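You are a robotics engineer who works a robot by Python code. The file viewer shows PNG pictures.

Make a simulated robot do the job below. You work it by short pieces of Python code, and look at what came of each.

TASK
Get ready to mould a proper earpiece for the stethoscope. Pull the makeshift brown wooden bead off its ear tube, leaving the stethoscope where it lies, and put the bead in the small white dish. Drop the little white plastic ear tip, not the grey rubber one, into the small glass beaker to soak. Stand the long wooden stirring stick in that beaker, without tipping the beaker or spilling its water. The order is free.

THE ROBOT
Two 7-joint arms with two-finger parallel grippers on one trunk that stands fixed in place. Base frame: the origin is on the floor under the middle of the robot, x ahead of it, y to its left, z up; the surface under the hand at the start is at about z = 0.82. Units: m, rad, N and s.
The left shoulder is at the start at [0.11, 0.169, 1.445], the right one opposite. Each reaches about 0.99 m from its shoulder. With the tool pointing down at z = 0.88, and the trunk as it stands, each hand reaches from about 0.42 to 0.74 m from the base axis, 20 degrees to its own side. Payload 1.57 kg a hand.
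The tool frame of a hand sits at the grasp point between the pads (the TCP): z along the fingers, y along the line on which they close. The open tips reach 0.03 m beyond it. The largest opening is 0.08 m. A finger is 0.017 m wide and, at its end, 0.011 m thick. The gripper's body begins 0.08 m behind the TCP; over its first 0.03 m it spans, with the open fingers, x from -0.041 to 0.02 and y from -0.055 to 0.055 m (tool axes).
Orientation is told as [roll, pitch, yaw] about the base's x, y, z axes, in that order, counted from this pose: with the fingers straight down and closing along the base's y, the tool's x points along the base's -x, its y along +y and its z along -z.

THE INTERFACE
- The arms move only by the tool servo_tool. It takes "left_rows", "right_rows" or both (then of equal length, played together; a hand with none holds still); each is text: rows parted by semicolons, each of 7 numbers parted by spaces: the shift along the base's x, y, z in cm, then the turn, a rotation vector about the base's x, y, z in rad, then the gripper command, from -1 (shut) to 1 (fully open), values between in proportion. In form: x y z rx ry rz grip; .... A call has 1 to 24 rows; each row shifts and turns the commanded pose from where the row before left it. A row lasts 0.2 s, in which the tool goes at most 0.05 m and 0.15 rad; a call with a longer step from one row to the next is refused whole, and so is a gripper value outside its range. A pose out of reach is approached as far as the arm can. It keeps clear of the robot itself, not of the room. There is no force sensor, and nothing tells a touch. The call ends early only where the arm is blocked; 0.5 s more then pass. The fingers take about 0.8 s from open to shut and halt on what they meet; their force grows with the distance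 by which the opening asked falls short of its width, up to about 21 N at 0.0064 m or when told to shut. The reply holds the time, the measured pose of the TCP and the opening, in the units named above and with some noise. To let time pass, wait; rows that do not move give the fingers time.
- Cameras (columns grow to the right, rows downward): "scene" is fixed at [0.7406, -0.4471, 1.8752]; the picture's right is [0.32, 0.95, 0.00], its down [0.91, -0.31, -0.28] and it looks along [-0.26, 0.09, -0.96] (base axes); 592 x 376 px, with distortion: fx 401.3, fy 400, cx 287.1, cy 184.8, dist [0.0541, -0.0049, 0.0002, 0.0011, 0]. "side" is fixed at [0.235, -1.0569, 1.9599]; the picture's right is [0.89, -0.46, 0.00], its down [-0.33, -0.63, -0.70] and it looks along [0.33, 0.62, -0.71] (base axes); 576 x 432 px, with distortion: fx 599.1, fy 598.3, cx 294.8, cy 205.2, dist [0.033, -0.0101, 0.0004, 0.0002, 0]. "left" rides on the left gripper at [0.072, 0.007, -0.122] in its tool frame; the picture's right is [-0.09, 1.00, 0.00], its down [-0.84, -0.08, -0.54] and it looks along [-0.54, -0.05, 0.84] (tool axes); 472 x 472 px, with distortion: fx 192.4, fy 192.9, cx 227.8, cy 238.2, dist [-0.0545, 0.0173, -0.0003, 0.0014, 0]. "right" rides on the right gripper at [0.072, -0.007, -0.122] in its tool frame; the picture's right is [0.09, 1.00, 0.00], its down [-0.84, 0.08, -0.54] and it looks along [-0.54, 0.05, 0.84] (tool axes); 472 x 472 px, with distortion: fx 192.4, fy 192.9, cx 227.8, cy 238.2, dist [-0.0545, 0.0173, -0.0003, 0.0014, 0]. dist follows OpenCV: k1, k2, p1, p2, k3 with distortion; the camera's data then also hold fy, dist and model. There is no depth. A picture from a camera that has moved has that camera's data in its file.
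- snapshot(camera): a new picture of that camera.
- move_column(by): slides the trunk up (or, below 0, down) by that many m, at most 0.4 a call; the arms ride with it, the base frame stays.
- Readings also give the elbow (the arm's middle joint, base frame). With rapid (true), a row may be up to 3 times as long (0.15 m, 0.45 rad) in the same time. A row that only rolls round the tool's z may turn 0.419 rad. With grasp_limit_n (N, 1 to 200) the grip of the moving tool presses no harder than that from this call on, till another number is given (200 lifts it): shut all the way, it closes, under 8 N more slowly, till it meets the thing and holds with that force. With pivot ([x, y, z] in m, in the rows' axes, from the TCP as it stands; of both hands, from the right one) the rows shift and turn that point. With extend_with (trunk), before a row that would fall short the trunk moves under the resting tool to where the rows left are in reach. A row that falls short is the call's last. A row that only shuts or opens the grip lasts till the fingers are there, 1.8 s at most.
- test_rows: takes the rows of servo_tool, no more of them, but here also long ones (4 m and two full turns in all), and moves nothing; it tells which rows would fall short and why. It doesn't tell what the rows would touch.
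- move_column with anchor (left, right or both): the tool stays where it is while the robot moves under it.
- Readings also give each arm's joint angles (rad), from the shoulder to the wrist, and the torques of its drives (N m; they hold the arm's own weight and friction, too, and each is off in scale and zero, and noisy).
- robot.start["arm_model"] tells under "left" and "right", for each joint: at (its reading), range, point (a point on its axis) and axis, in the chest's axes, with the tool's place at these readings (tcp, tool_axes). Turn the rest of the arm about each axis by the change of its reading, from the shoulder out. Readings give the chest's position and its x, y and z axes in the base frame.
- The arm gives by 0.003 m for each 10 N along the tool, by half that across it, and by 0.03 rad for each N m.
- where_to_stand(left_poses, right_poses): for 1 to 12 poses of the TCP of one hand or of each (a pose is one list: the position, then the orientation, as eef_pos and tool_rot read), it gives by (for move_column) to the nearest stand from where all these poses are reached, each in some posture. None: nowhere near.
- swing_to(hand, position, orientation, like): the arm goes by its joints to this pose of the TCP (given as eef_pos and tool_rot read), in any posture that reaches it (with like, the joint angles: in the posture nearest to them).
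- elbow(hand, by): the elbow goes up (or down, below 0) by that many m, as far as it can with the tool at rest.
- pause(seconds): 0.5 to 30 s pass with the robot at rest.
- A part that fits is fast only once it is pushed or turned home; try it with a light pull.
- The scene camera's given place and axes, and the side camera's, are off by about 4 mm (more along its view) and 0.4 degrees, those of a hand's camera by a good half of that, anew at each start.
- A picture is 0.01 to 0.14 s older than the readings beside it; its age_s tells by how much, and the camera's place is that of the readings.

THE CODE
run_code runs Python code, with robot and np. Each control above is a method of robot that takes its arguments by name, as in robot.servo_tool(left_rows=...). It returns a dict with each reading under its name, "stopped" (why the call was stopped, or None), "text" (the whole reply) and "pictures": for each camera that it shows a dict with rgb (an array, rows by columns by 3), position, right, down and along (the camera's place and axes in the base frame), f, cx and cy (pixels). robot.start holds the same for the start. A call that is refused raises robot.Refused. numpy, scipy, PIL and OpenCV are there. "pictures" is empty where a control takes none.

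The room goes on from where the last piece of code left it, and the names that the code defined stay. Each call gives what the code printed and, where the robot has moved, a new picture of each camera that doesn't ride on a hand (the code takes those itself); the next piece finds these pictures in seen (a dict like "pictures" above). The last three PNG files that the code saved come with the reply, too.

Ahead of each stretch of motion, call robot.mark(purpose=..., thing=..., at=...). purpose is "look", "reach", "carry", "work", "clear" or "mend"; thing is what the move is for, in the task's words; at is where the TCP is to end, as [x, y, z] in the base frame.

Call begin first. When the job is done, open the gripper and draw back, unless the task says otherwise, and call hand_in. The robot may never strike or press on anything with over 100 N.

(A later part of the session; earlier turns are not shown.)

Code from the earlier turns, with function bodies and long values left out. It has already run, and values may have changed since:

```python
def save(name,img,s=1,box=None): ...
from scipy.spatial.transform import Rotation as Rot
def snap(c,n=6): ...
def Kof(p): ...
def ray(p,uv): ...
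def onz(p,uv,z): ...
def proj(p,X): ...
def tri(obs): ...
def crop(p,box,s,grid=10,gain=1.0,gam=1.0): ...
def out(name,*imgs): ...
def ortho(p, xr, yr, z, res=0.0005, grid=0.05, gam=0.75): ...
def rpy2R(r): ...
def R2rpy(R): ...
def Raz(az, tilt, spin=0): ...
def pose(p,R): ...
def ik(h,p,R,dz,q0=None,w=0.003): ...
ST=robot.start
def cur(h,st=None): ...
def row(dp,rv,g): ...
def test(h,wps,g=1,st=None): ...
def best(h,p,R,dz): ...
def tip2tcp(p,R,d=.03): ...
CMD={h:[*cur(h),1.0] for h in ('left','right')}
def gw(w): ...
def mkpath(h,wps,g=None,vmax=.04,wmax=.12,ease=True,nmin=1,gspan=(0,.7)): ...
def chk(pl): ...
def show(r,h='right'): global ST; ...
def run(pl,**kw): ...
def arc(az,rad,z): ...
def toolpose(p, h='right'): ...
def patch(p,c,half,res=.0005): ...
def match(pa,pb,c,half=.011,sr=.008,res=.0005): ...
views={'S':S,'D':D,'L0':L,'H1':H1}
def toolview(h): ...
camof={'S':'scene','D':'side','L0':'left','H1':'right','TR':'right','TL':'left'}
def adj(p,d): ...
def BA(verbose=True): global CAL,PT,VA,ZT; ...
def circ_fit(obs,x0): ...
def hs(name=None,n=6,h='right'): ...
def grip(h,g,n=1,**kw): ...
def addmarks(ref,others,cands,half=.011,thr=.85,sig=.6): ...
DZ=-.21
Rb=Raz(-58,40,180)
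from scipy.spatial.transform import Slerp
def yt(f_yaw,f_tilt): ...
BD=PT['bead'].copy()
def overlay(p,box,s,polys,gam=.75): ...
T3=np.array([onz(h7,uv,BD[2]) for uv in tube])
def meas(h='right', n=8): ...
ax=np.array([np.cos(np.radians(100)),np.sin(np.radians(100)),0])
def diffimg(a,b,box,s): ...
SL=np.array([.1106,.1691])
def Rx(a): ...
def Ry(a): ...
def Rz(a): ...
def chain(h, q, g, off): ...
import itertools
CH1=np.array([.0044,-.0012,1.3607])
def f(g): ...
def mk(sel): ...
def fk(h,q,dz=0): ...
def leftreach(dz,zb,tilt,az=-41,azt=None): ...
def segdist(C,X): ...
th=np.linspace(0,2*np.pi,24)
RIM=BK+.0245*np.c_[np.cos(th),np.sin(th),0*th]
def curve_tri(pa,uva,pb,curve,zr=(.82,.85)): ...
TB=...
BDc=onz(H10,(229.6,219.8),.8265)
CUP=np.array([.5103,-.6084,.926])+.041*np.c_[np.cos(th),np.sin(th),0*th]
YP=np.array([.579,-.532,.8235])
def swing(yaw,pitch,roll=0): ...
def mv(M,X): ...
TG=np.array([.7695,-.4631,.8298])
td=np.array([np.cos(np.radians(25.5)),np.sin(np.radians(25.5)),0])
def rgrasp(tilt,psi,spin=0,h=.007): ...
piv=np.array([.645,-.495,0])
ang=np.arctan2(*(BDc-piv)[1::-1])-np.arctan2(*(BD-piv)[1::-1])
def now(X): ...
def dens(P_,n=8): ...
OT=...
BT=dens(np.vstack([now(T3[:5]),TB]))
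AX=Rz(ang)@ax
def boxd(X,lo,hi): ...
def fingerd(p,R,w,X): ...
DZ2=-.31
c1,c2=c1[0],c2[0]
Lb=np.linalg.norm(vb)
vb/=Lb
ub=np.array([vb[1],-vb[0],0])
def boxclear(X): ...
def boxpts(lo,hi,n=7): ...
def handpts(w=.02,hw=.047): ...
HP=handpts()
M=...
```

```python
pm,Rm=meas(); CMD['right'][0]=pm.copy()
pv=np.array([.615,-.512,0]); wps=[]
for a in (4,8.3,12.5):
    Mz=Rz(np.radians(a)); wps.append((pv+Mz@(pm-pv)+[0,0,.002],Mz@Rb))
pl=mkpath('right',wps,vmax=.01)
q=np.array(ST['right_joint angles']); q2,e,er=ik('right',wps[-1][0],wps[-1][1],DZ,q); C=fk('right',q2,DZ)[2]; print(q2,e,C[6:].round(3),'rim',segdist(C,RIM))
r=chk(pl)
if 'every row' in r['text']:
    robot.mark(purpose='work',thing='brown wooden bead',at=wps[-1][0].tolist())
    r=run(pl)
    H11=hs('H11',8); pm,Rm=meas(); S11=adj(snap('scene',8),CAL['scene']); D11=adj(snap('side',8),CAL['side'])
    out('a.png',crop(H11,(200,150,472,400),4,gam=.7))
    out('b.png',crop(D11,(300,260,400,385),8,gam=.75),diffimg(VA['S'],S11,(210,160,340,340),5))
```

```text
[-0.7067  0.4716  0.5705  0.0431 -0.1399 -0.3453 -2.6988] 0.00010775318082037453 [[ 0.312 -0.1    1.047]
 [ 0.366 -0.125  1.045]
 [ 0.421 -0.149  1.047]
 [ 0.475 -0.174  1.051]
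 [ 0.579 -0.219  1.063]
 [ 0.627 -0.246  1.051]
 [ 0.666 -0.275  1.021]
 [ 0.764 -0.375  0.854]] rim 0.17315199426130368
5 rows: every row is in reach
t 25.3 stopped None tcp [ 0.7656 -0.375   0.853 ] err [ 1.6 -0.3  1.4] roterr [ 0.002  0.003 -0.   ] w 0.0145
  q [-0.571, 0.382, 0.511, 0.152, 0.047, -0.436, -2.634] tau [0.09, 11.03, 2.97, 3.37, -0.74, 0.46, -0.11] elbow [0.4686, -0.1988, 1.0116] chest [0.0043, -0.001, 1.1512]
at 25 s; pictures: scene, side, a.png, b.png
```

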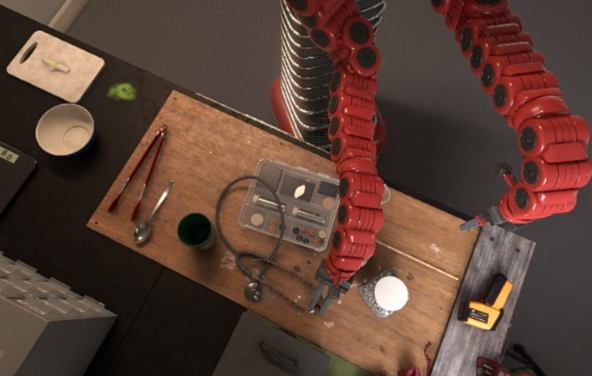

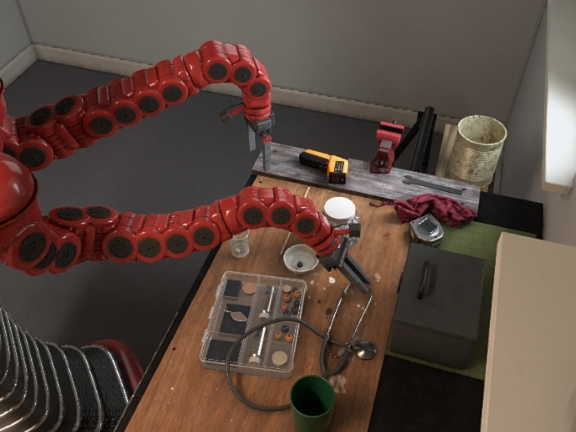

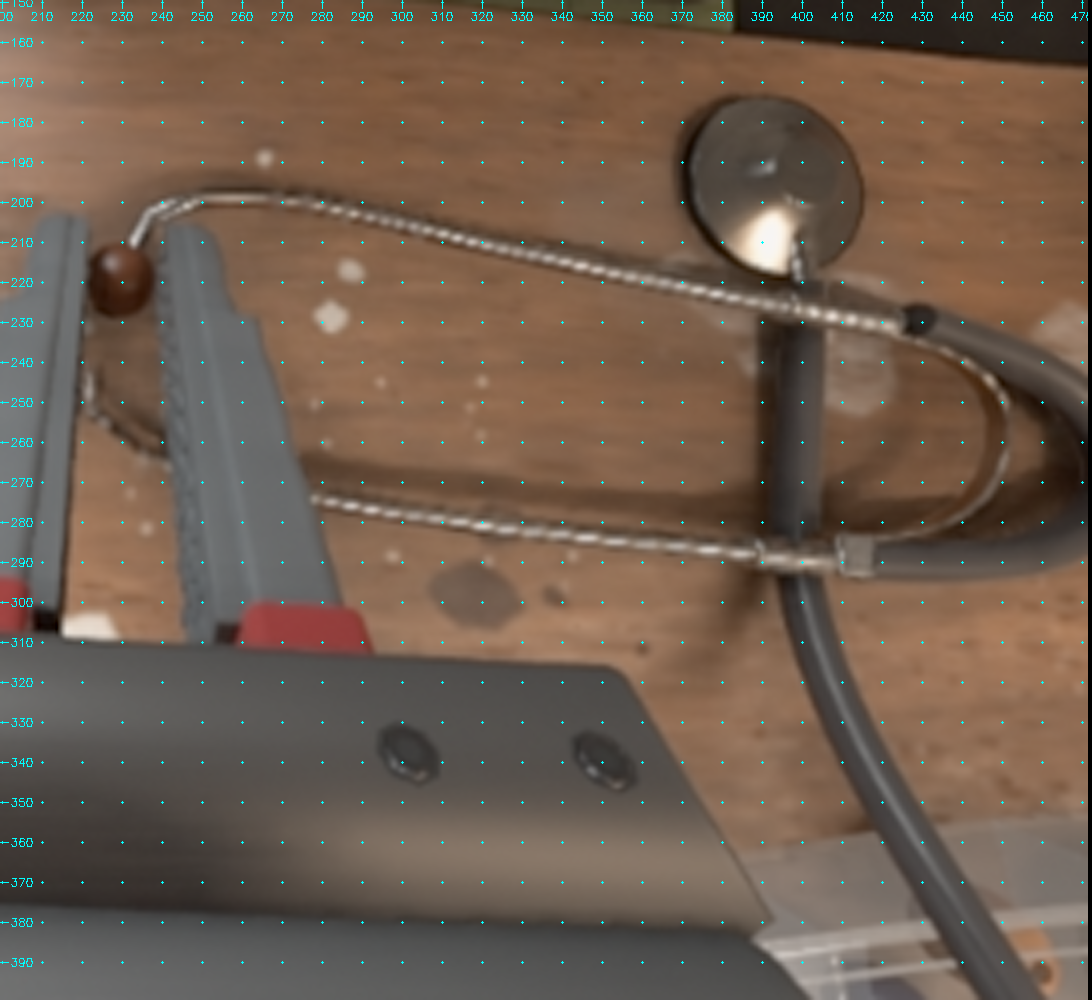

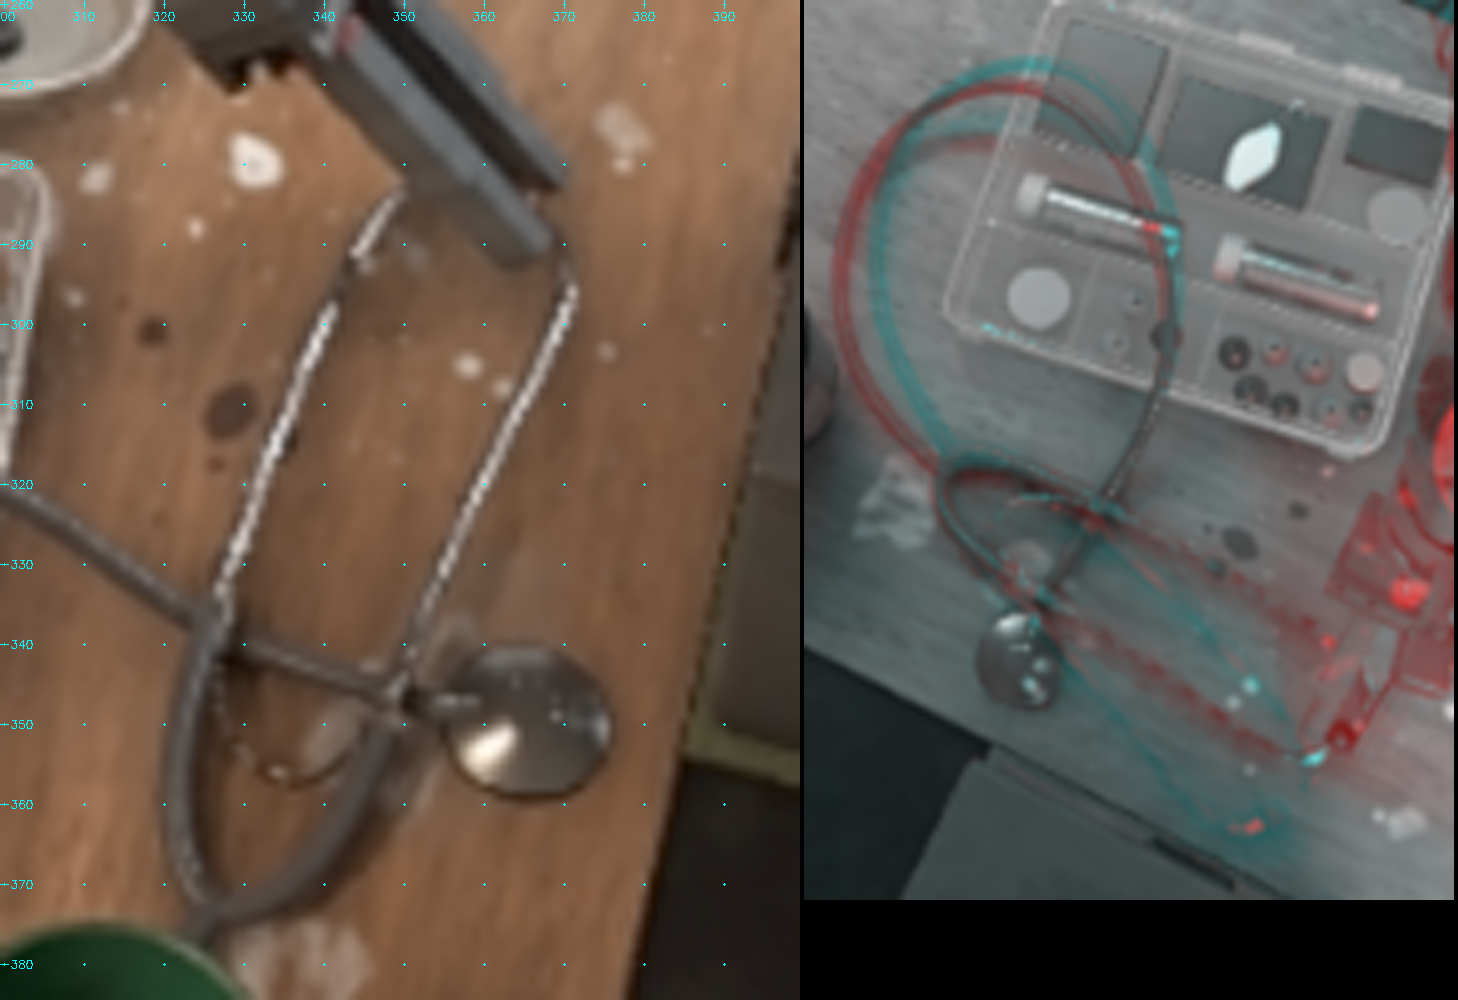

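```python
dc=[(371,296),(369.5,301),(366,308),(363.3,313),(359.5,320.5),(355,331),(351,340)]
TB=np.array([curve_tri(H11,uv,D11,dc) for uv in [(258,198.7),(270,199.3),(282,201.3),(295,204.5),(310,208.3),(325,212)]]); print(TB)
BDc=pm+Rm@np.array([-.0047,0,.0273]); BDc=onz(H11,(229.6,219.8),BDc[2]); print('bead',BDc,np.linalg.norm(BDc[:2]-SL))
def rgrasp2(TG,az,tilt,psi,h=.007):
    td=np.array([np.cos(np.radians(az)),np.sin(np.radians(az)),0])
    R=Rot.from_rotvec(td*np.radians(-psi)).as_matrix()@Raz(az,tilt)
    t=np.radians(tilt); a=h/2/np.cos(t); b=h/2/np.sin(t)
    return TG-R@np.array([.0085-b,0,.03-a]),R
TG=TB[2].copy(); TG[2]=.8298; taz=np.degrees(np.arctan2(*(TB[1]-TB[3])[1::-1])); print('taz',taz)
pg,Rg=rgrasp2(TG,taz,38,8)
preR=pg+[0,0,.035]-Rg[:,2]*.005
UP=np.array([0,0,DZ-DZ2])
CMD['right'][0]=pm.copy(); Rc=CMD['right'][1]
sl=Slerp([0,1],Rot.from_matrix(np.array([Rc,Rg])))
plR=mkpath('right',[(pm+[0,0,.035],Rc),(np.array([.765,-.405,.955]),sl(.4).as_matrix()),(preR+UP,Rg)],g=gw(.022),vmax=.025,wmax=.125,gspan=(-1,0))
chk(plR)
# left
CMD['left'][0]=np.array(ST['left_eef_pos'])
Rl=Raz(-46,64,182); CTL=np.array([-.0035,0,.0255])
bl=np.array([.7725,-.3845,.85]); pL=bl-Rl@CTL; waitL=pL+[0,0,.055]
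w0=CMD['left'][0]+[0,0,.218]; w1=waitL+UP-Rl[:,2]*.218
def pol(w): d=w[:2]-SL; return np.array([np.degrees(np.arctan2(d[1],d[0])),np.linalg.norm(d),w[2]])
a0,a1=pol(w0),pol(w1); print(a0,a1)
wps=[]
for s_ in np.linspace(0,1,7)[1:]:
    fa=s_**1.5; ft=1-(1-s_)**1.6
    az=a0[0]+(a1[0]-a0[0])*fa; rr=a0[1]+(a1[1]-a0[1])*ft; zz=a0[2]+(a1[2]-a0[2])*s_
    azt=az+(-46-a1[0])*s_
    R=Raz(azt,64*ft,-((360-182)*s_+(0-a0[0])*(1-s_)))
    wps.append((np.r_[SL+rr*np.array([np.cos(np.radians(az)),np.sin(np.radians(az))]),zz]+R[:,2]*.218,R))
print(np.abs(wps[-1][1]-Rl).max(),wps[-1][0],waitL+UP)
plL=mkpath('left',wps,g=gw(.026),vmax=.04,wmax=.135); chk(plL)
JAR=np.vstack([np.array([.796,-.224,.937])+.042*np.c_[np.cos(th),np.sin(th),0*th],[[.796,-.224,.937],[.768,-.272,.905],[.848,-.255,.905],[.748,-.18,.905]]])
def sim(pl,dz,q0):
    q=np.array(q0,float); Cs=[]
    for p,R in zip(pl['P'],pl['R']):
        q,e,er=ik(pl['h'],p,R,dz,q,w=.002); Cs.append((fk(pl['h'],q,dz)[2],p+HP@R.T,q,e))
    return Cs
from scipy.spatial.distance import cdist
sR=sim(plR,DZ,ST['right_joint angles']); sL=sim(plL,DZ,ST['left_joint angles'])
for i in range(len(sL)):
    a=sR[min(i,len(sR)-1)]; b=sL[i]
    print(i,'arms %.3f hands %.3f'%(segdist(a[0][2:],dens(b[0][2:],3)),cdist(a[1],b[1]).min()),'L jar %.3f'%cdist(b[1],JAR).min(),'R jar %.3f box %.3f'%(cdist(a[1],JAR).min(),boxclear(a[1])),'e %.3f %.3f'%(a[3],b[3]),b[2].round(2))
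```

```text
[[ 0.7731 -0.4186  0.8316]
 [ 0.7656 -0.4252  0.8344]
 [ 0.7574 -0.4322  0.8342]
 [ 0.7478 -0.4391  0.8342]
 [ 0.7366 -0.4469  0.8346]
 [ 0.7254 -0.4549  0.835 ]]
bead [ 0.7755 -0.3875  0.83  ] 0.8671180524432429
taz 38.05480598078123
18 rows: every row is in reach
[-11.5093   0.6145   1.1655] [-37.8771   0.6472   1.1149]
2.220446049250313e-16 [ 0.7576 -0.3692  1.0193] [ 0.7576 -0.3692  1.0193]
21 rows: left hand would fall short: row 17, 18, 19, 20, 21 (row 17: the arm would meet the other arm; short by 0.011 m and 0.052 rad; the last pose is in reach with the trunk moved by -0.05 m; with extend_with the robot looks for a place from which the rows are in reach)
0 arms 0.265 hands 0.236 L jar 0.204 R jar 0.029 box 0.064 e 0.000 0.001 [-0.2   0.62 -0.    0.01  0.   -0.63  0.21]
1 arms 0.261 hands 0.232 L jar 0.200 R jar 0.029 box 0.064 e 0.000 0.001 [-0.2   0.62  0.    0.01  0.01 -0.62  0.27]
2 arms 0.256 hands 0.228 L jar 0.191 R jar 0.036 box 0.064 e 0.000 0.001 [-0.21  0.62  0.    0.    0.02 -0.59  0.37]
3 arms 0.250 hands 0.228 L jar 0.180 R jar 0.040 box 0.063 e 0.000 0.000 [-0.22  0.62  0.01  0.01  0.02 -0.57  0.5 ]
4 arms 0.234 hands 0.222 L jar 0.167 R jar 0.053 box 0.059 e 0.000 0.000 [-0.3   0.59  0.05  0.04 -0.   -0.56  0.61]
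5 arms 0.235 hands 0.222 L jar 0.153 R jar 0.071 box 0.055 e 0.000 0.000 [-0.32  0.58  0.06  0.05  0.02 -0.54  0.73]
6 arms 0.242 hands 0.220 L jar 0.139 R jar 0.091 box 0.050 e 0.000 0.000 [-0.34  0.58  0.06  0.05  0.03 -0.51  0.86]
7 arms 0.247 hands 0.218 L jar 0.124 R jar 0.110 box 0.046 e 0.000 0.000 [-0.37  0.57  0.06  0.05  0.03 -0.48  1.  ]
8 arms 0.255 hands 0.215 L jar 0.111 R jar 0.127 box 0.042 e 0.000 0.000 [-0.4   0.57  0.07  0.06  0.04 -0.46  1.14]
9 arms 0.267 hands 0.209 L jar 0.097 R jar 0.134 box 0.039 e 0.000 0.000 [-0.4   0.57  0.06  0.05  0.06 -0.43  1.28]
10 arms 0.276 hands 0.202 L jar 0.080 R jar 0.135 box 0.037 e 0.000 0.000 [-0.42  0.57  0.06  0.04  0.07 -0.4   1.42]
11 arms 0.278 hands 0.195 L jar 0.056 R jar 0.136 box 0.036 e 0.000 0.000 [-0.48  0.56  0.08  0.06  0.08 -0.38  1.55]
12 arms 0.283 hands 0.182 L jar 0.035 R jar 0.138 box 0.036 e 0.000 0.000 [-0.51  0.55  0.08  0.06  0.11 -0.36  1.69]
13 arms 0.262 hands 0.165 L jar 0.028 R jar 0.140 box 0.036 e 0.000 0.000 [-0.53  0.55  0.08  0.05  0.13 -0.34  1.82]
14 arms 0.241 hands 0.150 L jar 0.028 R jar 0.143 box 0.037 e 0.000 0.000 [-0.56  0.55  0.08  0.04  0.14 -0.31  1.97]
15 arms 0.219 hands 0.140 L jar 0.035 R jar 0.145 box 0.039 e 0.000 0.000 [-0.54  0.57  0.05  0.01  0.16 -0.27  2.1 ]
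16 arms 0.195 hands 0.131 L jar 0.045 R jar 0.149 box 0.040 e 0.000 0.000 [-0.59  0.57  0.06  0.02  0.19 -0.26  2.23]
17 arms 0.169 hands 0.115 L jar 0.064 R jar 0.151 box 0.040 e 0.000 0.000 [-0.66  0.55  0.08  0.03  0.21 -0.25  2.36]
18 arms 0.142 hands 0.087 L jar 0.083 R jar 0.152 box 0.041 e 0.000 0.000 [-0.65  0.57  0.06  0.    0.23 -0.22  2.49]
19 arms 0.112 hands 0.058 L jar 0.091 R jar 0.152 box 0.041 e 0.000 0.000 [-0.69  0.57  0.06 -0.    0.26 -0.21  2.62]
20 arms 0.089 hands 0.037 L jar 0.089 R jar 0.152 box 0.041 e 0.000 0.000 [-0.76  0.56  0.08  0.    0.29 -0.21  2.7 ]
21 arms 0.078 hands 0.027 L jar 0.091 R jar 0.152 box 0.041 e 0.000 0.000 [-0.79  0.56  0.1   0.01  0.3  -0.21  2.75]
at 25 s; pictures: scene, side
```

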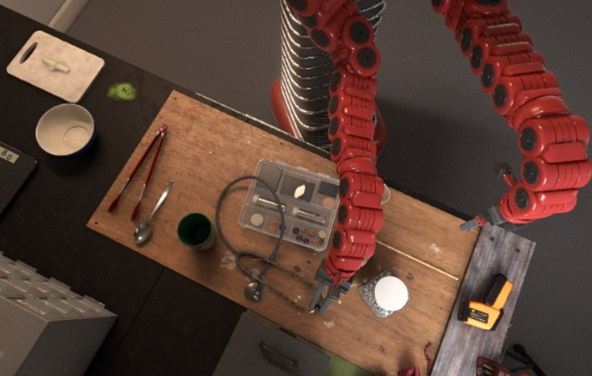

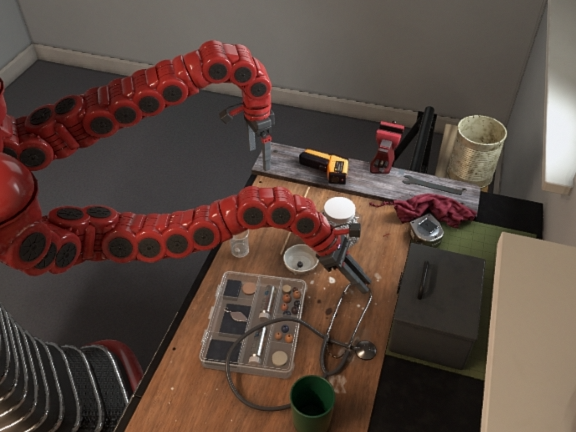

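```python
tgt=pm+[0,0,-.0018]
pl=mkpath('right',[(tgt,Rc)]); pl['rows'].append(row([0,0,0],[0,0,0],gw(.024))); pl['end'][2]=gw(.024)
robot.mark(purpose='clear',thing='brown wooden bead',at=tgt.tolist())
r=run(pl)
H12=hs('H12',8); pm,Rm=meas(); S12=adj(snap('scene',8),CAL['scene']); D12=adj(snap('side',8),CAL['side'])
out('a.png',overlay(H12,(200,150,472,400),4,[(TB,(0,255,0)),([BDc],(0,255,0))],gam=.7))
out('b.png',overlay(D12,(300,260,400,385),8,[(TB,(0,255,0))]))
```

```text
t 27.1 stopped None tcp [ 0.7651 -0.3751  0.8491] err [-0.4  2.5 -3. ] roterr [ 0.001  0.005 -0.001] w 0.0234
  q [-0.571, 0.38, 0.51, 0.152, 0.047, -0.435, -2.63] tau [-0.14, 10.96, 2.72, 3.07, -0.8, 0.44, -0.08] elbow [0.4664, -0.1982, 1.0089] chest [0.0043, -0.001, 1.1512]
at 27 s; pictures: scene, side, a.png, b.png
```

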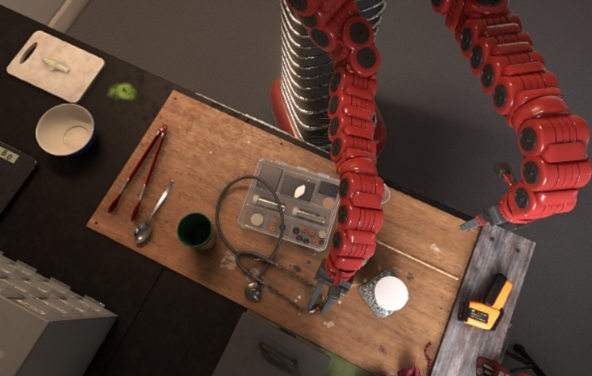

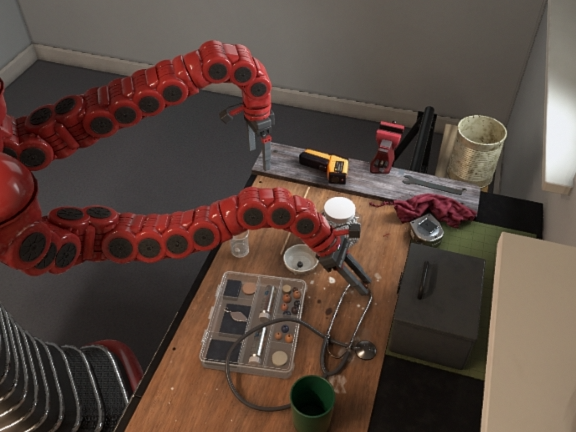

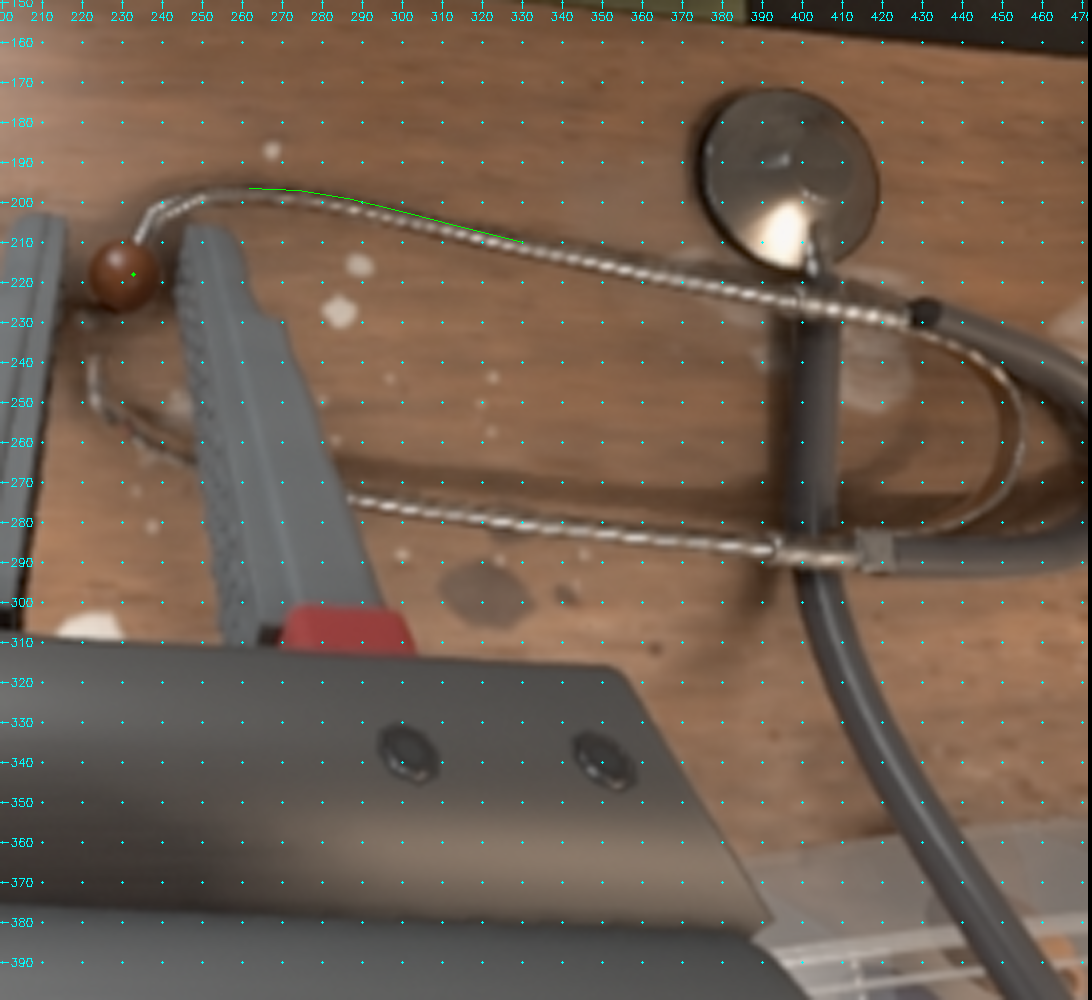

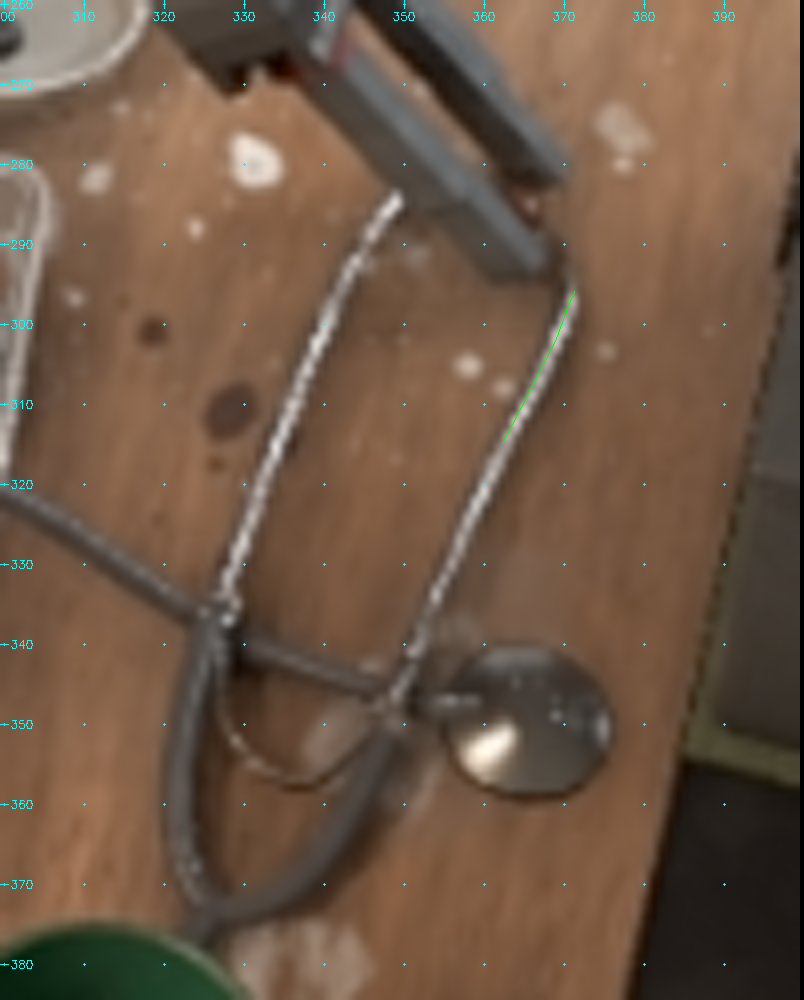

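```python
CMD['right'][0]=pm.copy(); Rc=CMD['right'][1]
TG=np.array([.7575,-.4315,.8315]); taz=38.
pg,Rg=rgrasp2(TG,taz,38,8)
preR=pg+[0,0,.035]-Rg[:,2]*.005
sl=Slerp([0,1],Rot.from_matrix(np.array([Rc,Rg])))
plR=mkpath('right',[(pm+[0,0,.035],Rc),(np.array([.76,-.405,.955]),sl(.4).as_matrix()),(preR+UP,Rg)],g=gw(.022),vmax=.025,wmax=.125)
waitL=pL+[-.002,.002,.06]; w1=waitL+UP-Rl[:,2]*.218; a1=pol(w1)
wps=[]
for s_ in np.linspace(0,1,7)[1:]:
    fa=s_**1.5; ft=1-(1-s_)**1.8
    az=a0[0]+(a1[0]-a0[0])*fa; rr=a0[1]+(a1[1]-a0[1])*ft; zz=a0[2]+(a1[2]-a0[2])*s_**2
    azt=az+(-46-a1[0])*s_
    R=Raz(azt,64*ft,-((360-182)*s_+(0-a0[0])*(1-s_)))
    wps.append((np.r_[SL+rr*np.array([np.cos(np.radians(az)),np.sin(np.radians(az))]),zz]+R[:,2]*.218,R))
plL=mkpath('left',wps,g=gw(.026),vmax=.04,wmax=.135)
def both(plL,plR,lagL=0,lagR=0):
    a=[row([0]*3,[0]*3,CMD['left'][2])]*lagL+plL['rows']; b=[row([0]*3,[0]*3,CMD['right'][2])]*lagR+plR['rows']
    n=max(len(a),len(b)); a=a+[row([0]*3,[0]*3,plL['end'][2])]*(n-len(a)); b=b+[row([0]*3,[0]*3,plR['end'][2])]*(n-len(b))
    return dict(left_rows=';'.join(a),right_rows=';'.join(b))
kw=both(plL,plR); print(len(plL['rows']),len(plR['rows']),robot.test_rows(**kw)['text'])
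sR=sim(plR,DZ,ST['right_joint angles']); sL=sim(plL,DZ,ST['left_joint angles'])
for i in range(len(sL)):
    a=sR[min(i,len(sR)-1)]; b=sL[i]
    print(i,'arms %.3f hands %.3f'%(segdist(a[0][2:],dens(b[0][2:],3)),cdist(a[1],b[1]).min()),'L jar %.3f'%cdist(b[1],JAR).min(),'R jar %.3f box %.3f'%(cdist(a[1],JAR).min(),boxclear(a[1])),plL['P'][i].round(3))
```

```text
21 18 every row is in reach
0 arms 0.265 hands 0.234 L jar 0.204 R jar 0.027 box 0.065 [0.713 0.046 0.948]
1 arms 0.262 hands 0.230 L jar 0.200 R jar 0.027 box 0.065 [0.723 0.043 0.948]
2 arms 0.257 hands 0.226 L jar 0.191 R jar 0.032 box 0.065 [0.741 0.035 0.95 ]
3 arms 0.252 hands 0.226 L jar 0.181 R jar 0.037 box 0.063 [0.76  0.025 0.952]
4 arms 0.236 hands 0.220 L jar 0.167 R jar 0.050 box 0.060 [0.777 0.013 0.956]
5 arms 0.236 hands 0.220 L jar 0.154 R jar 0.069 box 0.057 [ 0.793 -0.001  0.96 ]
6 arms 0.242 hands 0.219 L jar 0.140 R jar 0.090 box 0.052 [ 0.808 -0.018  0.966]
7 arms 0.246 hands 0.218 L jar 0.127 R jar 0.110 box 0.049 [ 0.82  -0.037  0.973]
8 arms 0.249 hands 0.215 L jar 0.115 R jar 0.128 box 0.046 [ 0.83  -0.056  0.98 ]
9 arms 0.259 hands 0.210 L jar 0.104 R jar 0.134 box 0.044 [ 0.838 -0.078  0.988]
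10 arms 0.265 hands 0.204 L jar 0.085 R jar 0.136 box 0.042 [ 0.844 -0.101  0.995]
11 arms 0.265 hands 0.198 L jar 0.066 R jar 0.137 box 0.040 [ 0.846 -0.125  1.002]
12 arms 0.270 hands 0.188 L jar 0.052 R jar 0.139 box 0.040 [ 0.845 -0.15   1.009]
13 arms 0.267 hands 0.172 L jar 0.049 R jar 0.141 box 0.040 [ 0.843 -0.176  1.016]
14 arms 0.246 hands 0.157 L jar 0.049 R jar 0.144 box 0.041 [ 0.84  -0.202  1.021]
15 arms 0.223 hands 0.147 L jar 0.053 R jar 0.146 box 0.041 [ 0.833 -0.229  1.025]
16 arms 0.199 hands 0.138 L jar 0.061 R jar 0.149 box 0.042 [ 0.823 -0.256  1.028]
17 arms 0.172 hands 0.119 L jar 0.075 R jar 0.151 box 0.042 [ 0.81  -0.283  1.03 ]
18 arms 0.144 hands 0.092 L jar 0.092 R jar 0.152 box 0.042 [ 0.796 -0.31   1.029]
19 arms 0.114 hands 0.061 L jar 0.099 R jar 0.152 box 0.042 [ 0.779 -0.337  1.028]
20 arms 0.092 hands 0.040 L jar 0.096 R jar 0.152 box 0.042 [ 0.764 -0.357  1.026]
21 arms 0.080 hands 0.028 L jar 0.096 R jar 0.152 box 0.042 [ 0.756 -0.367  1.024]
at 27 s; pictures: scene, side
```

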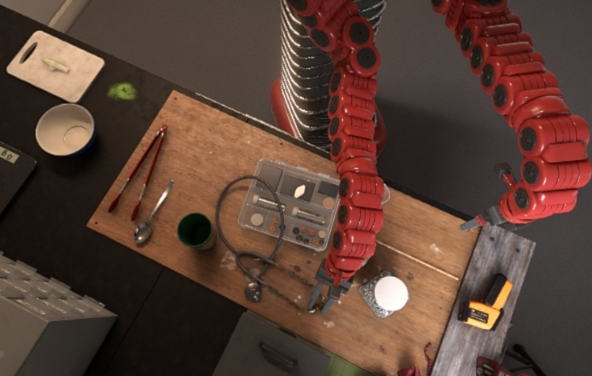

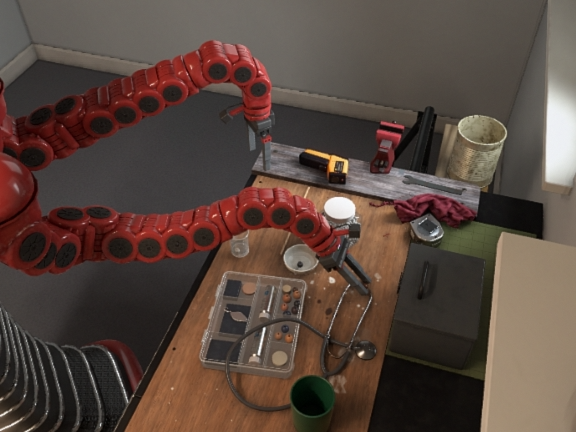

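```python
def run2(plL,plR,**k):
    r=robot.servo_tool(**both(plL,plR),**k)
    if r['stopped'] or 'short' in r['text']: print(r['text'])
    CMD['left']=list(plL['end']); CMD['right']=list(plR['end']); show(r,'left'); show(r,'right'); return r
robot.mark(purpose='reach',thing='ear tube (right hand) and brown wooden bead (left hand)',at=preR.tolist())
r=run2(plL,plR)
for h_ in ('left','right'):
    C=fk(h_,r[h_+'_joint angles'],DZ2)[2]; print(h_,C.round(3).tolist(),'rim',segdist(C,RIM),'cup',segdist(C,CUP),'jar',segdist(C,JAR))
H13=hs('H13',6); L13=hs('L13',6,'left')
out('a.png',crop(L13,(0,0,472,472),1.7,grid=50,gam=.8),crop(H13,(0,0,472,472),1.7,grid=50,gam=.8))
```

```text
t 32.8 stopped None tcp [ 0.7519 -0.366   1.0235] err [-3.7  1.2 -0.8] roterr [0.005 0.    0.002] w 0.026
  q [-0.906, 0.55, 0.173, 0.045, 0.302, -0.248, 2.745] tau [-1.45, 14.29, 1.93, 4.87, 0.43, 0.79, 0.19] elbow [0.432, -0.0987, 1.104] chest [0.0036, -0.0017, 1.1386]
t 32.8 stopped None tcp [ 0.742  -0.4385  0.9928] err [-0.2  0.4  0.7] roterr [-0.001  0.003 -0.003] w 0.0227
  q [0.223, 0.583, 0.286, 0.073, 0.555, -0.586, -1.328] tau [-0.7, 14.36, -0.8, 2.43, 1.0, 0.13, -0.1] elbow [0.4506, -0.3901, 1.1469] chest [0.0036, -0.0017, 1.1386]
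left [[0.11, 0.17, 1.137], [0.106, 0.176, 1.057], [0.126, 0.15, 1.005], [0.16, 0.107, 0.977], [0.195, 0.062, 0.981], [0.239, 0.023, 0.986], [0.282, -0.005, 0.99], [0.333, -0.036, 0.997], [0.383, -0.067, 1.007], [0.432, -0.098, 1.02], [0.526, -0.156, 1.049], [0.572, -0.189, 1.05], [0.613, -0.225, 1.038], [0.751, -0.366, 0.943]] rim 0.1573686232646487 cup 0.30063332142393845 jar 0.09633186893339352
right [[0.11, -0.168, 1.137], [0.103, -0.167, 1.057], [0.137, -0.174, 1.006], [0.193, -0.187, 0.981], [0.247, -0.199, 0.992], [0.297, -0.228, 1.002], [0.333, -0.265, 1.01], [0.373, -0.307, 1.023], [0.412, -0.348, 1.04], [0.45, -0.389, 1.062], [0.519, -0.466, 1.111], [0.569, -0.492, 1.109], [0.618, -0.498, 1.081], [0.74, -0.436, 0.911]] rim 0.26444592516024934 cup 0.18440743406173493 jar 0.16623790678433173
at 33 s; pictures: scene, side, a.png
```

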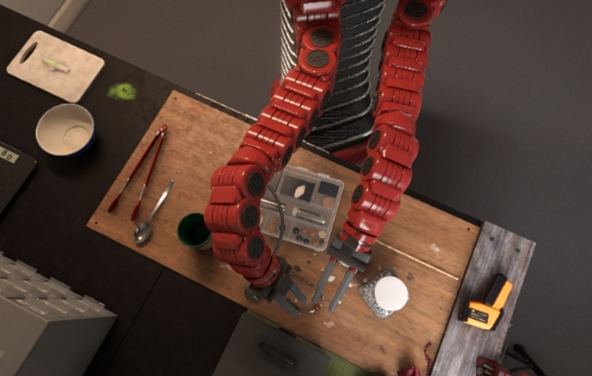

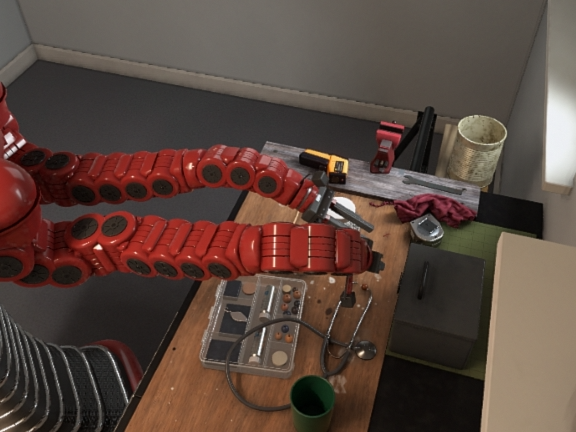

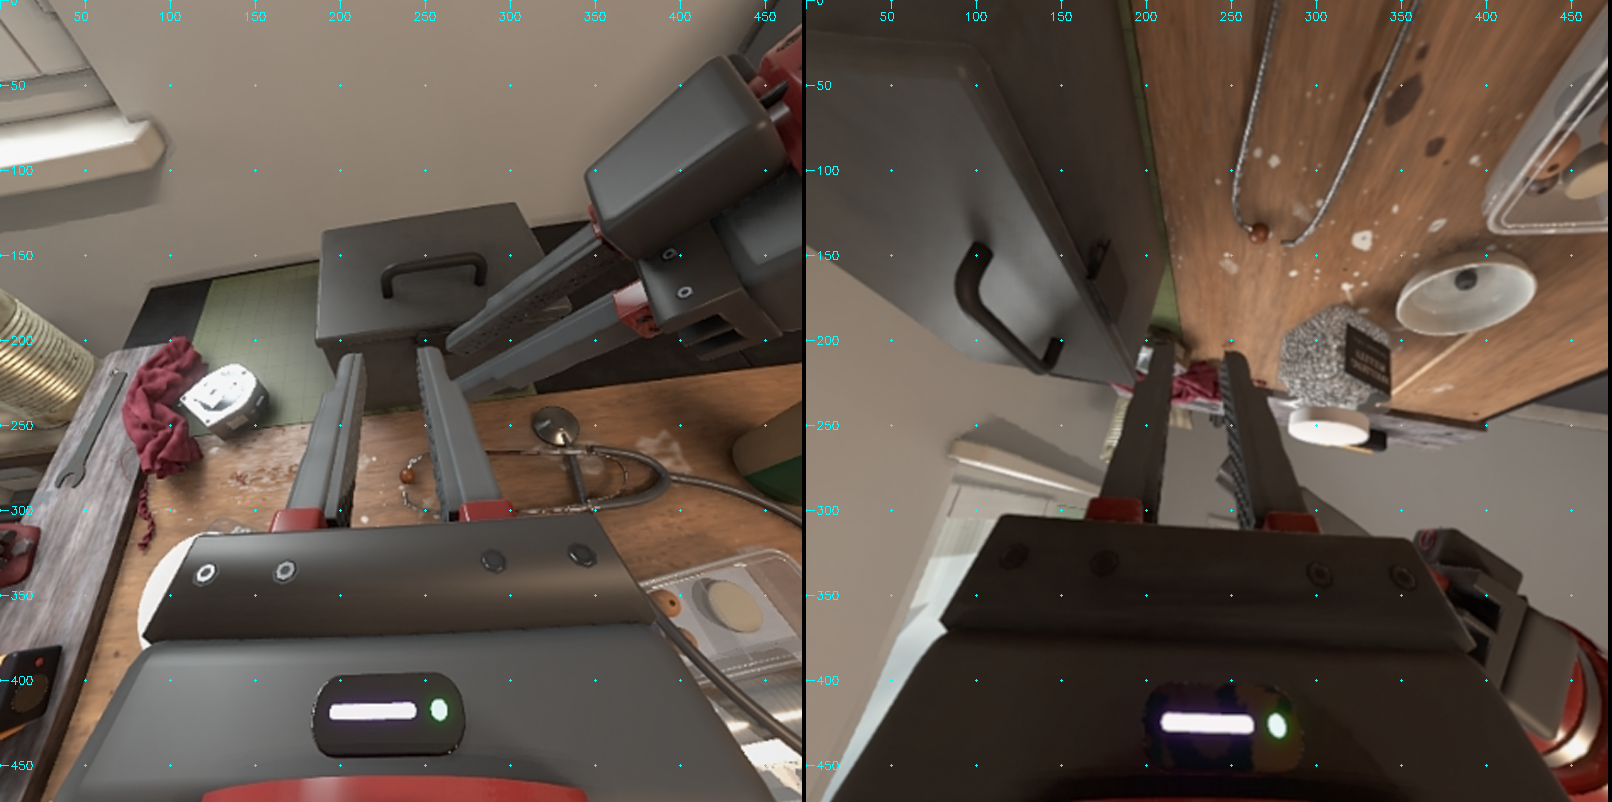

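```python
JAR2=np.vstack([JAR]+[np.array([[.768,-.272,z],[.848,-.255,z],[.748,-.18,z]]) for z in np.linspace(.83,.905,8)])
for h_ in ('left','right'):
    p,R=cur(h_); X=p+[0,0,-.1]+HP@R.T; print(h_,'jar',cdist(X,JAR2).min(),'box',boxclear(X),'low',X[:,2].min())
robot.mark(purpose='reach',thing='ear tube (right hand) and brown wooden bead (left hand)',at=preR.tolist())
r=robot.move_column(by=-.10)
for h_ in CMD: CMD[h_][0]=CMD[h_][0]+[0,0,-.10]
show(r,'left'); show(r,'right')
DZ=r['chest position'][2]-CH1[2]; print(DZ)
H14=hs('H14',8); L14=hs('L14',8,'left'); S14=adj(snap('scene',8),CAL['scene']); D14=adj(snap('side',8),CAL['side'])
out('a.png',overlay(H14,(160,60,340,260),5,[(TB,(0,255,0)),([BDc],(0,255,0))]))
out('b.png',overlay(L14,(170,160,370,310),6,[(TB,(0,255,0)),([BDc],(0,255,0))]))
```

```text
left jar 0.041629840098571895 box 0.07693827827770906 low 0.9018741427476491
right jar 0.13708985592686024 box 0.03373274528332371 low 0.8611292992197593
t 34.5 stopped None tcp [ 0.7512 -0.3661  0.9247] err [-4.4  1.1  0.4] roterr [ 0.004 -0.002  0.001] w 0.026
  q [-0.902, 0.553, 0.171, 0.042, 0.298, -0.248, 2.745] tau [-1.03, 14.3, 1.25, 5.47, 0.28, 0.71, 0.21] elbow [0.4333, -0.0984, 1.0087] chest [0.0035, -0.0012, 1.0365]
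t 34.5 stopped None tcp [ 0.7399 -0.4355  0.8937] err [-2.3  3.4  1.6] roterr [-0.001  0.003 -0.003] w 0.0227
  q [0.229, 0.586, 0.281, 0.072, 0.553, -0.588, -1.323] tau [0.33, 13.92, -0.84, 2.3, 0.95, 0.18, -0.14] elbow [0.4515, -0.3896, 1.0496] chest [0.0035, -0.0012, 1.0365]
-0.32420000000000004
at 35 s; pictures: scene, side, a.png, b.png
```

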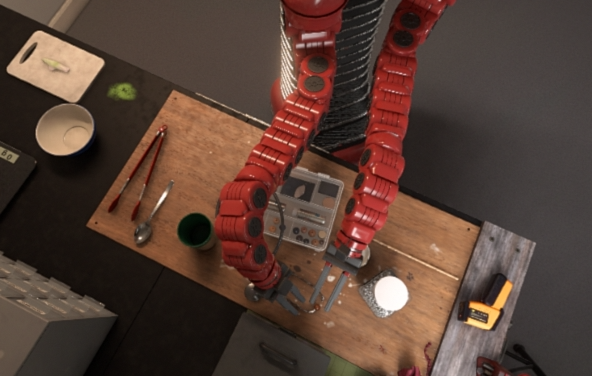

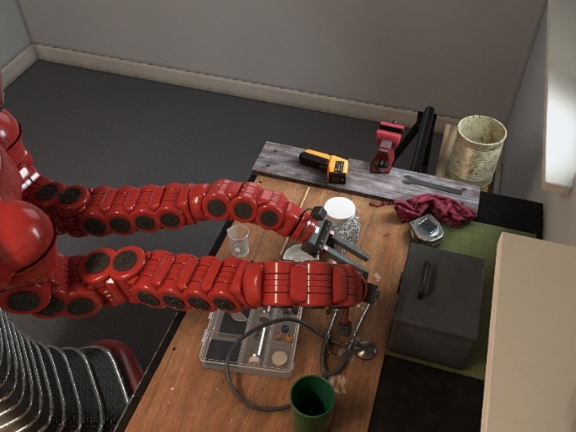

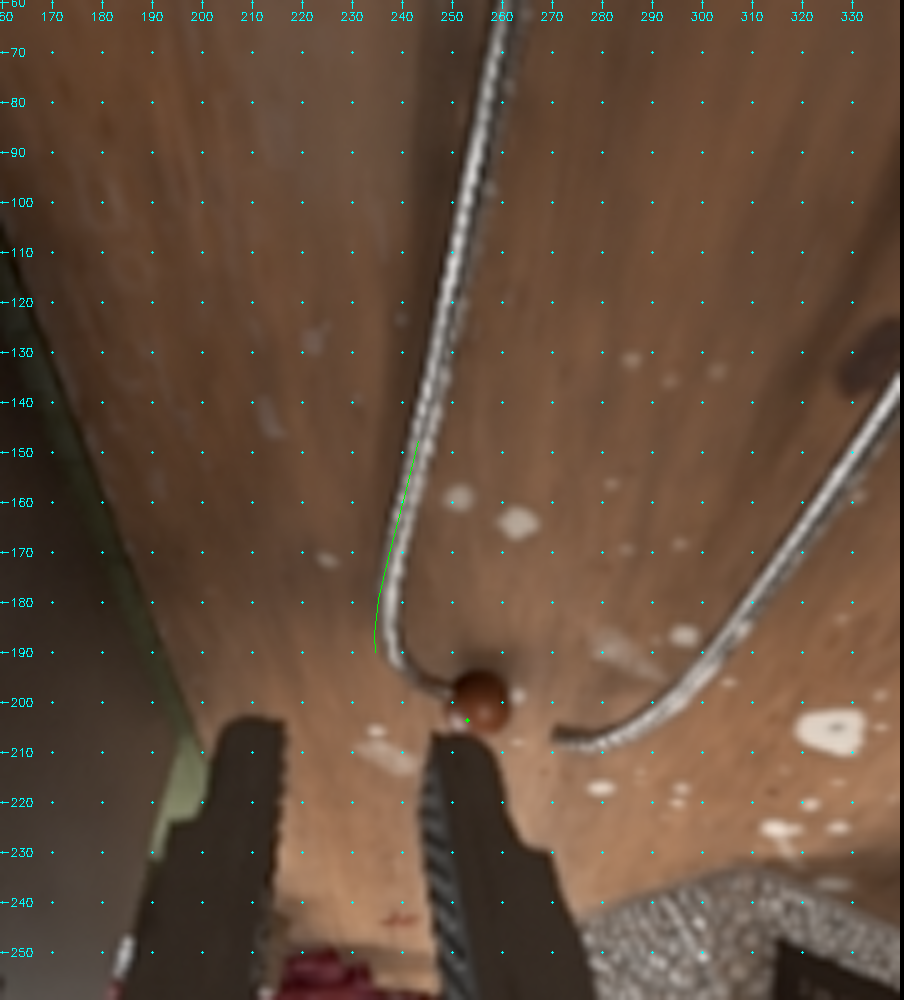

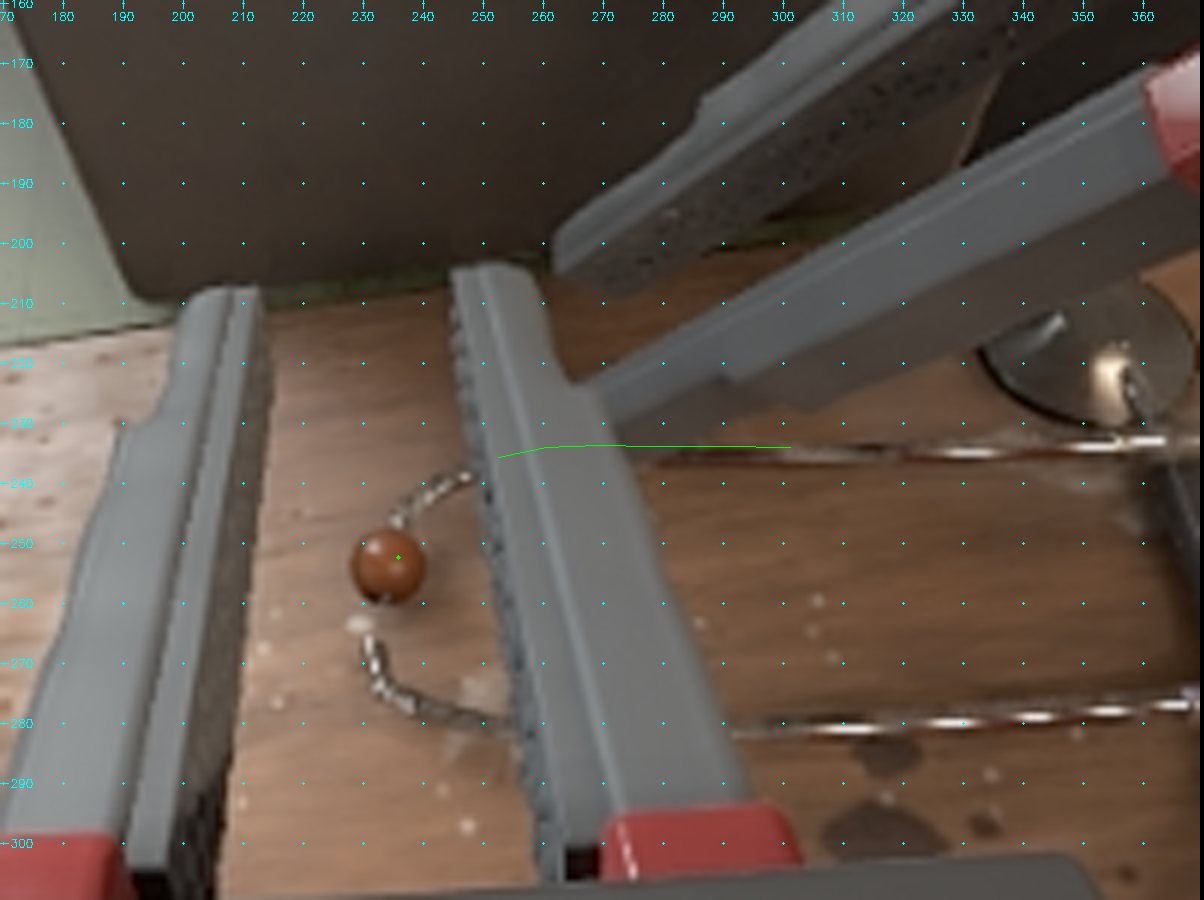

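```python
bb=tri([(H14,(255.7,199.5)),(L14,(234.2,253.7)),(H12,(230.3,218.5))]); print('bead',bb,np.linalg.norm(bb[0][:2]-SL))
print('other tip',tri([(H14,(270.5,206.5)),(L14,(231,265)),(H12,(223,238.5))]))
cv14=[(249,197.5),(243,195),(239,191),(237.6,186),(237.8,180),(239.2,170),(241,160),(243.5,150),(248,130),(252.3,110),(256.5,90)]
cvL=[(280,235.3),(300,235),(330,234.8),(360,233.2)]
uv12=[(245,199.7),(258,197.8),(270,198.8),(282,200.8),(295,203.7),(310,207.4),(325,211),(350,216.5)]
TB=np.array([curve_tri(H12,uv,H14,cv14) for uv in uv12]); print(TB)
print(np.array([curve_tri(H12,uv,L14,cvL) for uv in uv12[4:]]))
print(np.array([curve_tri(L14,uv,H14,cv14) for uv in cvL]))
pm,Rm=meas(); print(pm)
```

```text
bead (array([ 0.7767, -0.3861,  0.8244]), [0.0024, 0.0016, 0.0009]) 0.867142577665288
other tip (array([ 0.7677, -0.3701,  0.828 ]), [0.0028, 0.0026, 0.0003])
[[ 0.782  -0.4095  0.82  ]
 [ 0.775  -0.4176  0.8258]
 [ 0.767  -0.4225  0.832 ]
 [ 0.7588 -0.4269  0.837 ]
 [ 0.7497 -0.4355  0.8336]
 [ 0.7385 -0.4446  0.8316]
 [ 0.7274 -0.4526  0.8318]
 [ 0.7091 -0.4663  0.8326]]
[[ 0.749  -0.4427  0.82  ]
 [ 0.739  -0.4425  0.8352]
 [ 0.7284 -0.4495  0.8368]
 [ 0.7104 -0.4634  0.8366]]
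[[ 0.7455 -0.4389  0.8332]
 [ 0.7261 -0.4536  0.8338]
 [ 0.6976 -0.475   0.8342]
 [ 0.6722 -0.4845  0.85  ]]
[ 0.7414 -0.4378  0.8916]
at 35 s; pictures: none, as the robot has not moved
```

```python
def blobc(p,uv,r=4,sign=1):
    x,y=int(round(uv[0])),int(round(uv[1])); im=p['rgb'].mean(2)[y-r:y+r+1,x-r:x+r+1]*sign
    w=np.maximum(im-(np.median(im)+.35*(im.max()-np.median(im))),0); yy,xx=np.mgrid[-r:r+1,-r:r+1]
    return np.array([x+(w*xx).sum()/w.sum(),y+(w*yy).sum()/w.sum()])
man={'mA':{'H7':(246.5,216.8),'H12':(267.5,187),'H14':(225,171.5)},
'mB':{'H10':(285,250),'H12':(289.5,215.7),'H14':(251.3,159)},
'mC':{'H10':(282.5,263),'H12':(284.5,227.3),'H14':(263,164),'H1':(44,78)},
'mD':{'H7':(216.5,260.5),'H10':(220,281),'H14':(263,198.5),'L14':(229.3,263.3),'H1':(80.4,152)},
'mE':{'H12':(322.7,243.7),'H14':(286,131.5),'L14':(305.7,259.5)},
'mF':{'H12':(300,288),'H14':(282,156)},
'mG':{'H14':(279.5,217),'L14':(247.3,297),'H1':(118,189.2)}}
del man['mF']; del man['mG']
for k,d in man.items():
    print(k,[(v,onz(adj(views[v],CAL[camof[v]]),blobc(views[v],uv,5),ZT)[:2].round(4)) for v,uv in d.items()])
for nm,v,uv in (('g','L14',(247.3,297)),('s','L14',(333.5,296.8)),('s2','L14',(317,285)),('g','H14',(279.5,217)),('g2','H14',(296,187)),('w','H14',(326,205))):
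    print(nm,v,onz(adj(views[v],CAL[camof[v]]),uv,ZT))
print({k:v[:2].round(4) for k,v in PT.items() if k[0]=='m' and len(k)<4})
```

```text
mA [('H7', array([ 0.7768, -0.4333])), ('H12', array([ 0.7774, -0.4344])), ('H14', array([ 0.7743, -0.4341]))]
mB [('H10', array([ 0.7414, -0.4311])), ('H12', array([ 0.744 , -0.4314])), ('H14', array([ 0.7417, -0.4312]))]
mC [('H10', array([ 0.7367, -0.4203])), ('H12', array([ 0.7391, -0.4202])), ('H14', array([ 0.7369, -0.4202])), ('H1', array([ 0.7376, -0.4186]))]
mD [('H7', array([ 0.7751, -0.3741])), ('H10', array([ 0.7732, -0.3745])), ('H14', array([ 0.7725, -0.3739])), ('L14', array([ 0.7748, -0.3733])), ('H1', array([ 0.7743, -0.3744]))]
mE [('H12', array([ 0.7042, -0.4373])), ('H14', array([ 0.7028, -0.437 ])), ('L14', array([ 0.7043, -0.4361]))]
g L14 [ 0.7327 -0.3553  0.8184]
s L14 [ 0.6581 -0.4156  0.8184]
s2 L14 [ 0.6787 -0.4165  0.8184]
g H14 [ 0.7801 -0.3304  0.8184]
g2 H14 [ 0.7298 -0.3762  0.8184]
w H14 [ 0.7189 -0.3312  0.8184]
{'m0': array([ 0.6633, -0.3667]), 'm1': array([ 0.6699, -0.4006]), 'm10': array([ 0.7347, -0.0457]), 'm11': array([0.7178, 0.0585]), 'm12': array([ 0.9147, -0.2691]), 'm13': array([ 0.693 , -0.3408]), 'm14': array([ 0.743, -0.431]), 'm2': array([ 0.721 , -0.3269]), 'm3': array([ 0.7822, -0.3269]), 'm4': array([ 0.7742, -0.3747]), 'm5': array([ 0.7311, -0.3749]), 'm6': array([ 0.7523, -0.2866]), 'm7': array([ 0.8224, -0.3718]), 'm8': array([ 0.677 , -0.3122]), 'm9': array([ 0.7808, -0.1382])}
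at 35 s; pictures: none, as the robot has not moved
```

```python
TG=np.array([.7575,-.4303,.8312])
pg,Rg2=rgrasp2(TG,38,38,8,h=.0075)
CMD['right'][0]=pm+[.001,0,0]
pl=mkpath('right',[(pg+[0,0,.016],Rg),(pg+[0,0,.0005],Rg)],g=gw(.018),vmax=.012)
r=chk(pl)
if 'every row' in r['text']:
    robot.mark(purpose='reach',thing='ear tube',at=pg.tolist())
    r=run(pl)
    H15=hs('H15',8); L15=hs('L15',8,'left'); pm,Rm=meas()
    print('pm',pm,'pg',pg,'TG in tool',Rm.T@(TG-pm),'want',Rg.T@(TG-pg))
    out('a.png',crop(H15,(180,150,320,260),7,gam=.75))
    out('b.png',crop(L15,(200,190,340,300),7,gam=.75))
```

```text
4 rows: every row is in reach
t 35.7 stopped None tcp [ 0.7443 -0.4359  0.8549] err [-0.6  0.5  2. ] roterr [ 0.003  0.005 -0.001] w 0.0174
  q [0.211, 0.553, 0.295, 0.08, 0.6, -0.576, -1.342] tau [-0.13, 14.85, -0.31, 2.91, 1.08, 0.2, -0.08] elbow [0.4514, -0.3879, 1.0163] chest [0.0037, -0.0012, 1.0365]
pm [ 0.7426 -0.4365  0.8538] pg [ 0.7449 -0.4364  0.8524] TG in tool [ 0.0018 -0.0012  0.0277] want [0.0024 0.     0.0252]
at 36 s; pictures: scene, side, a.png, b.png
```

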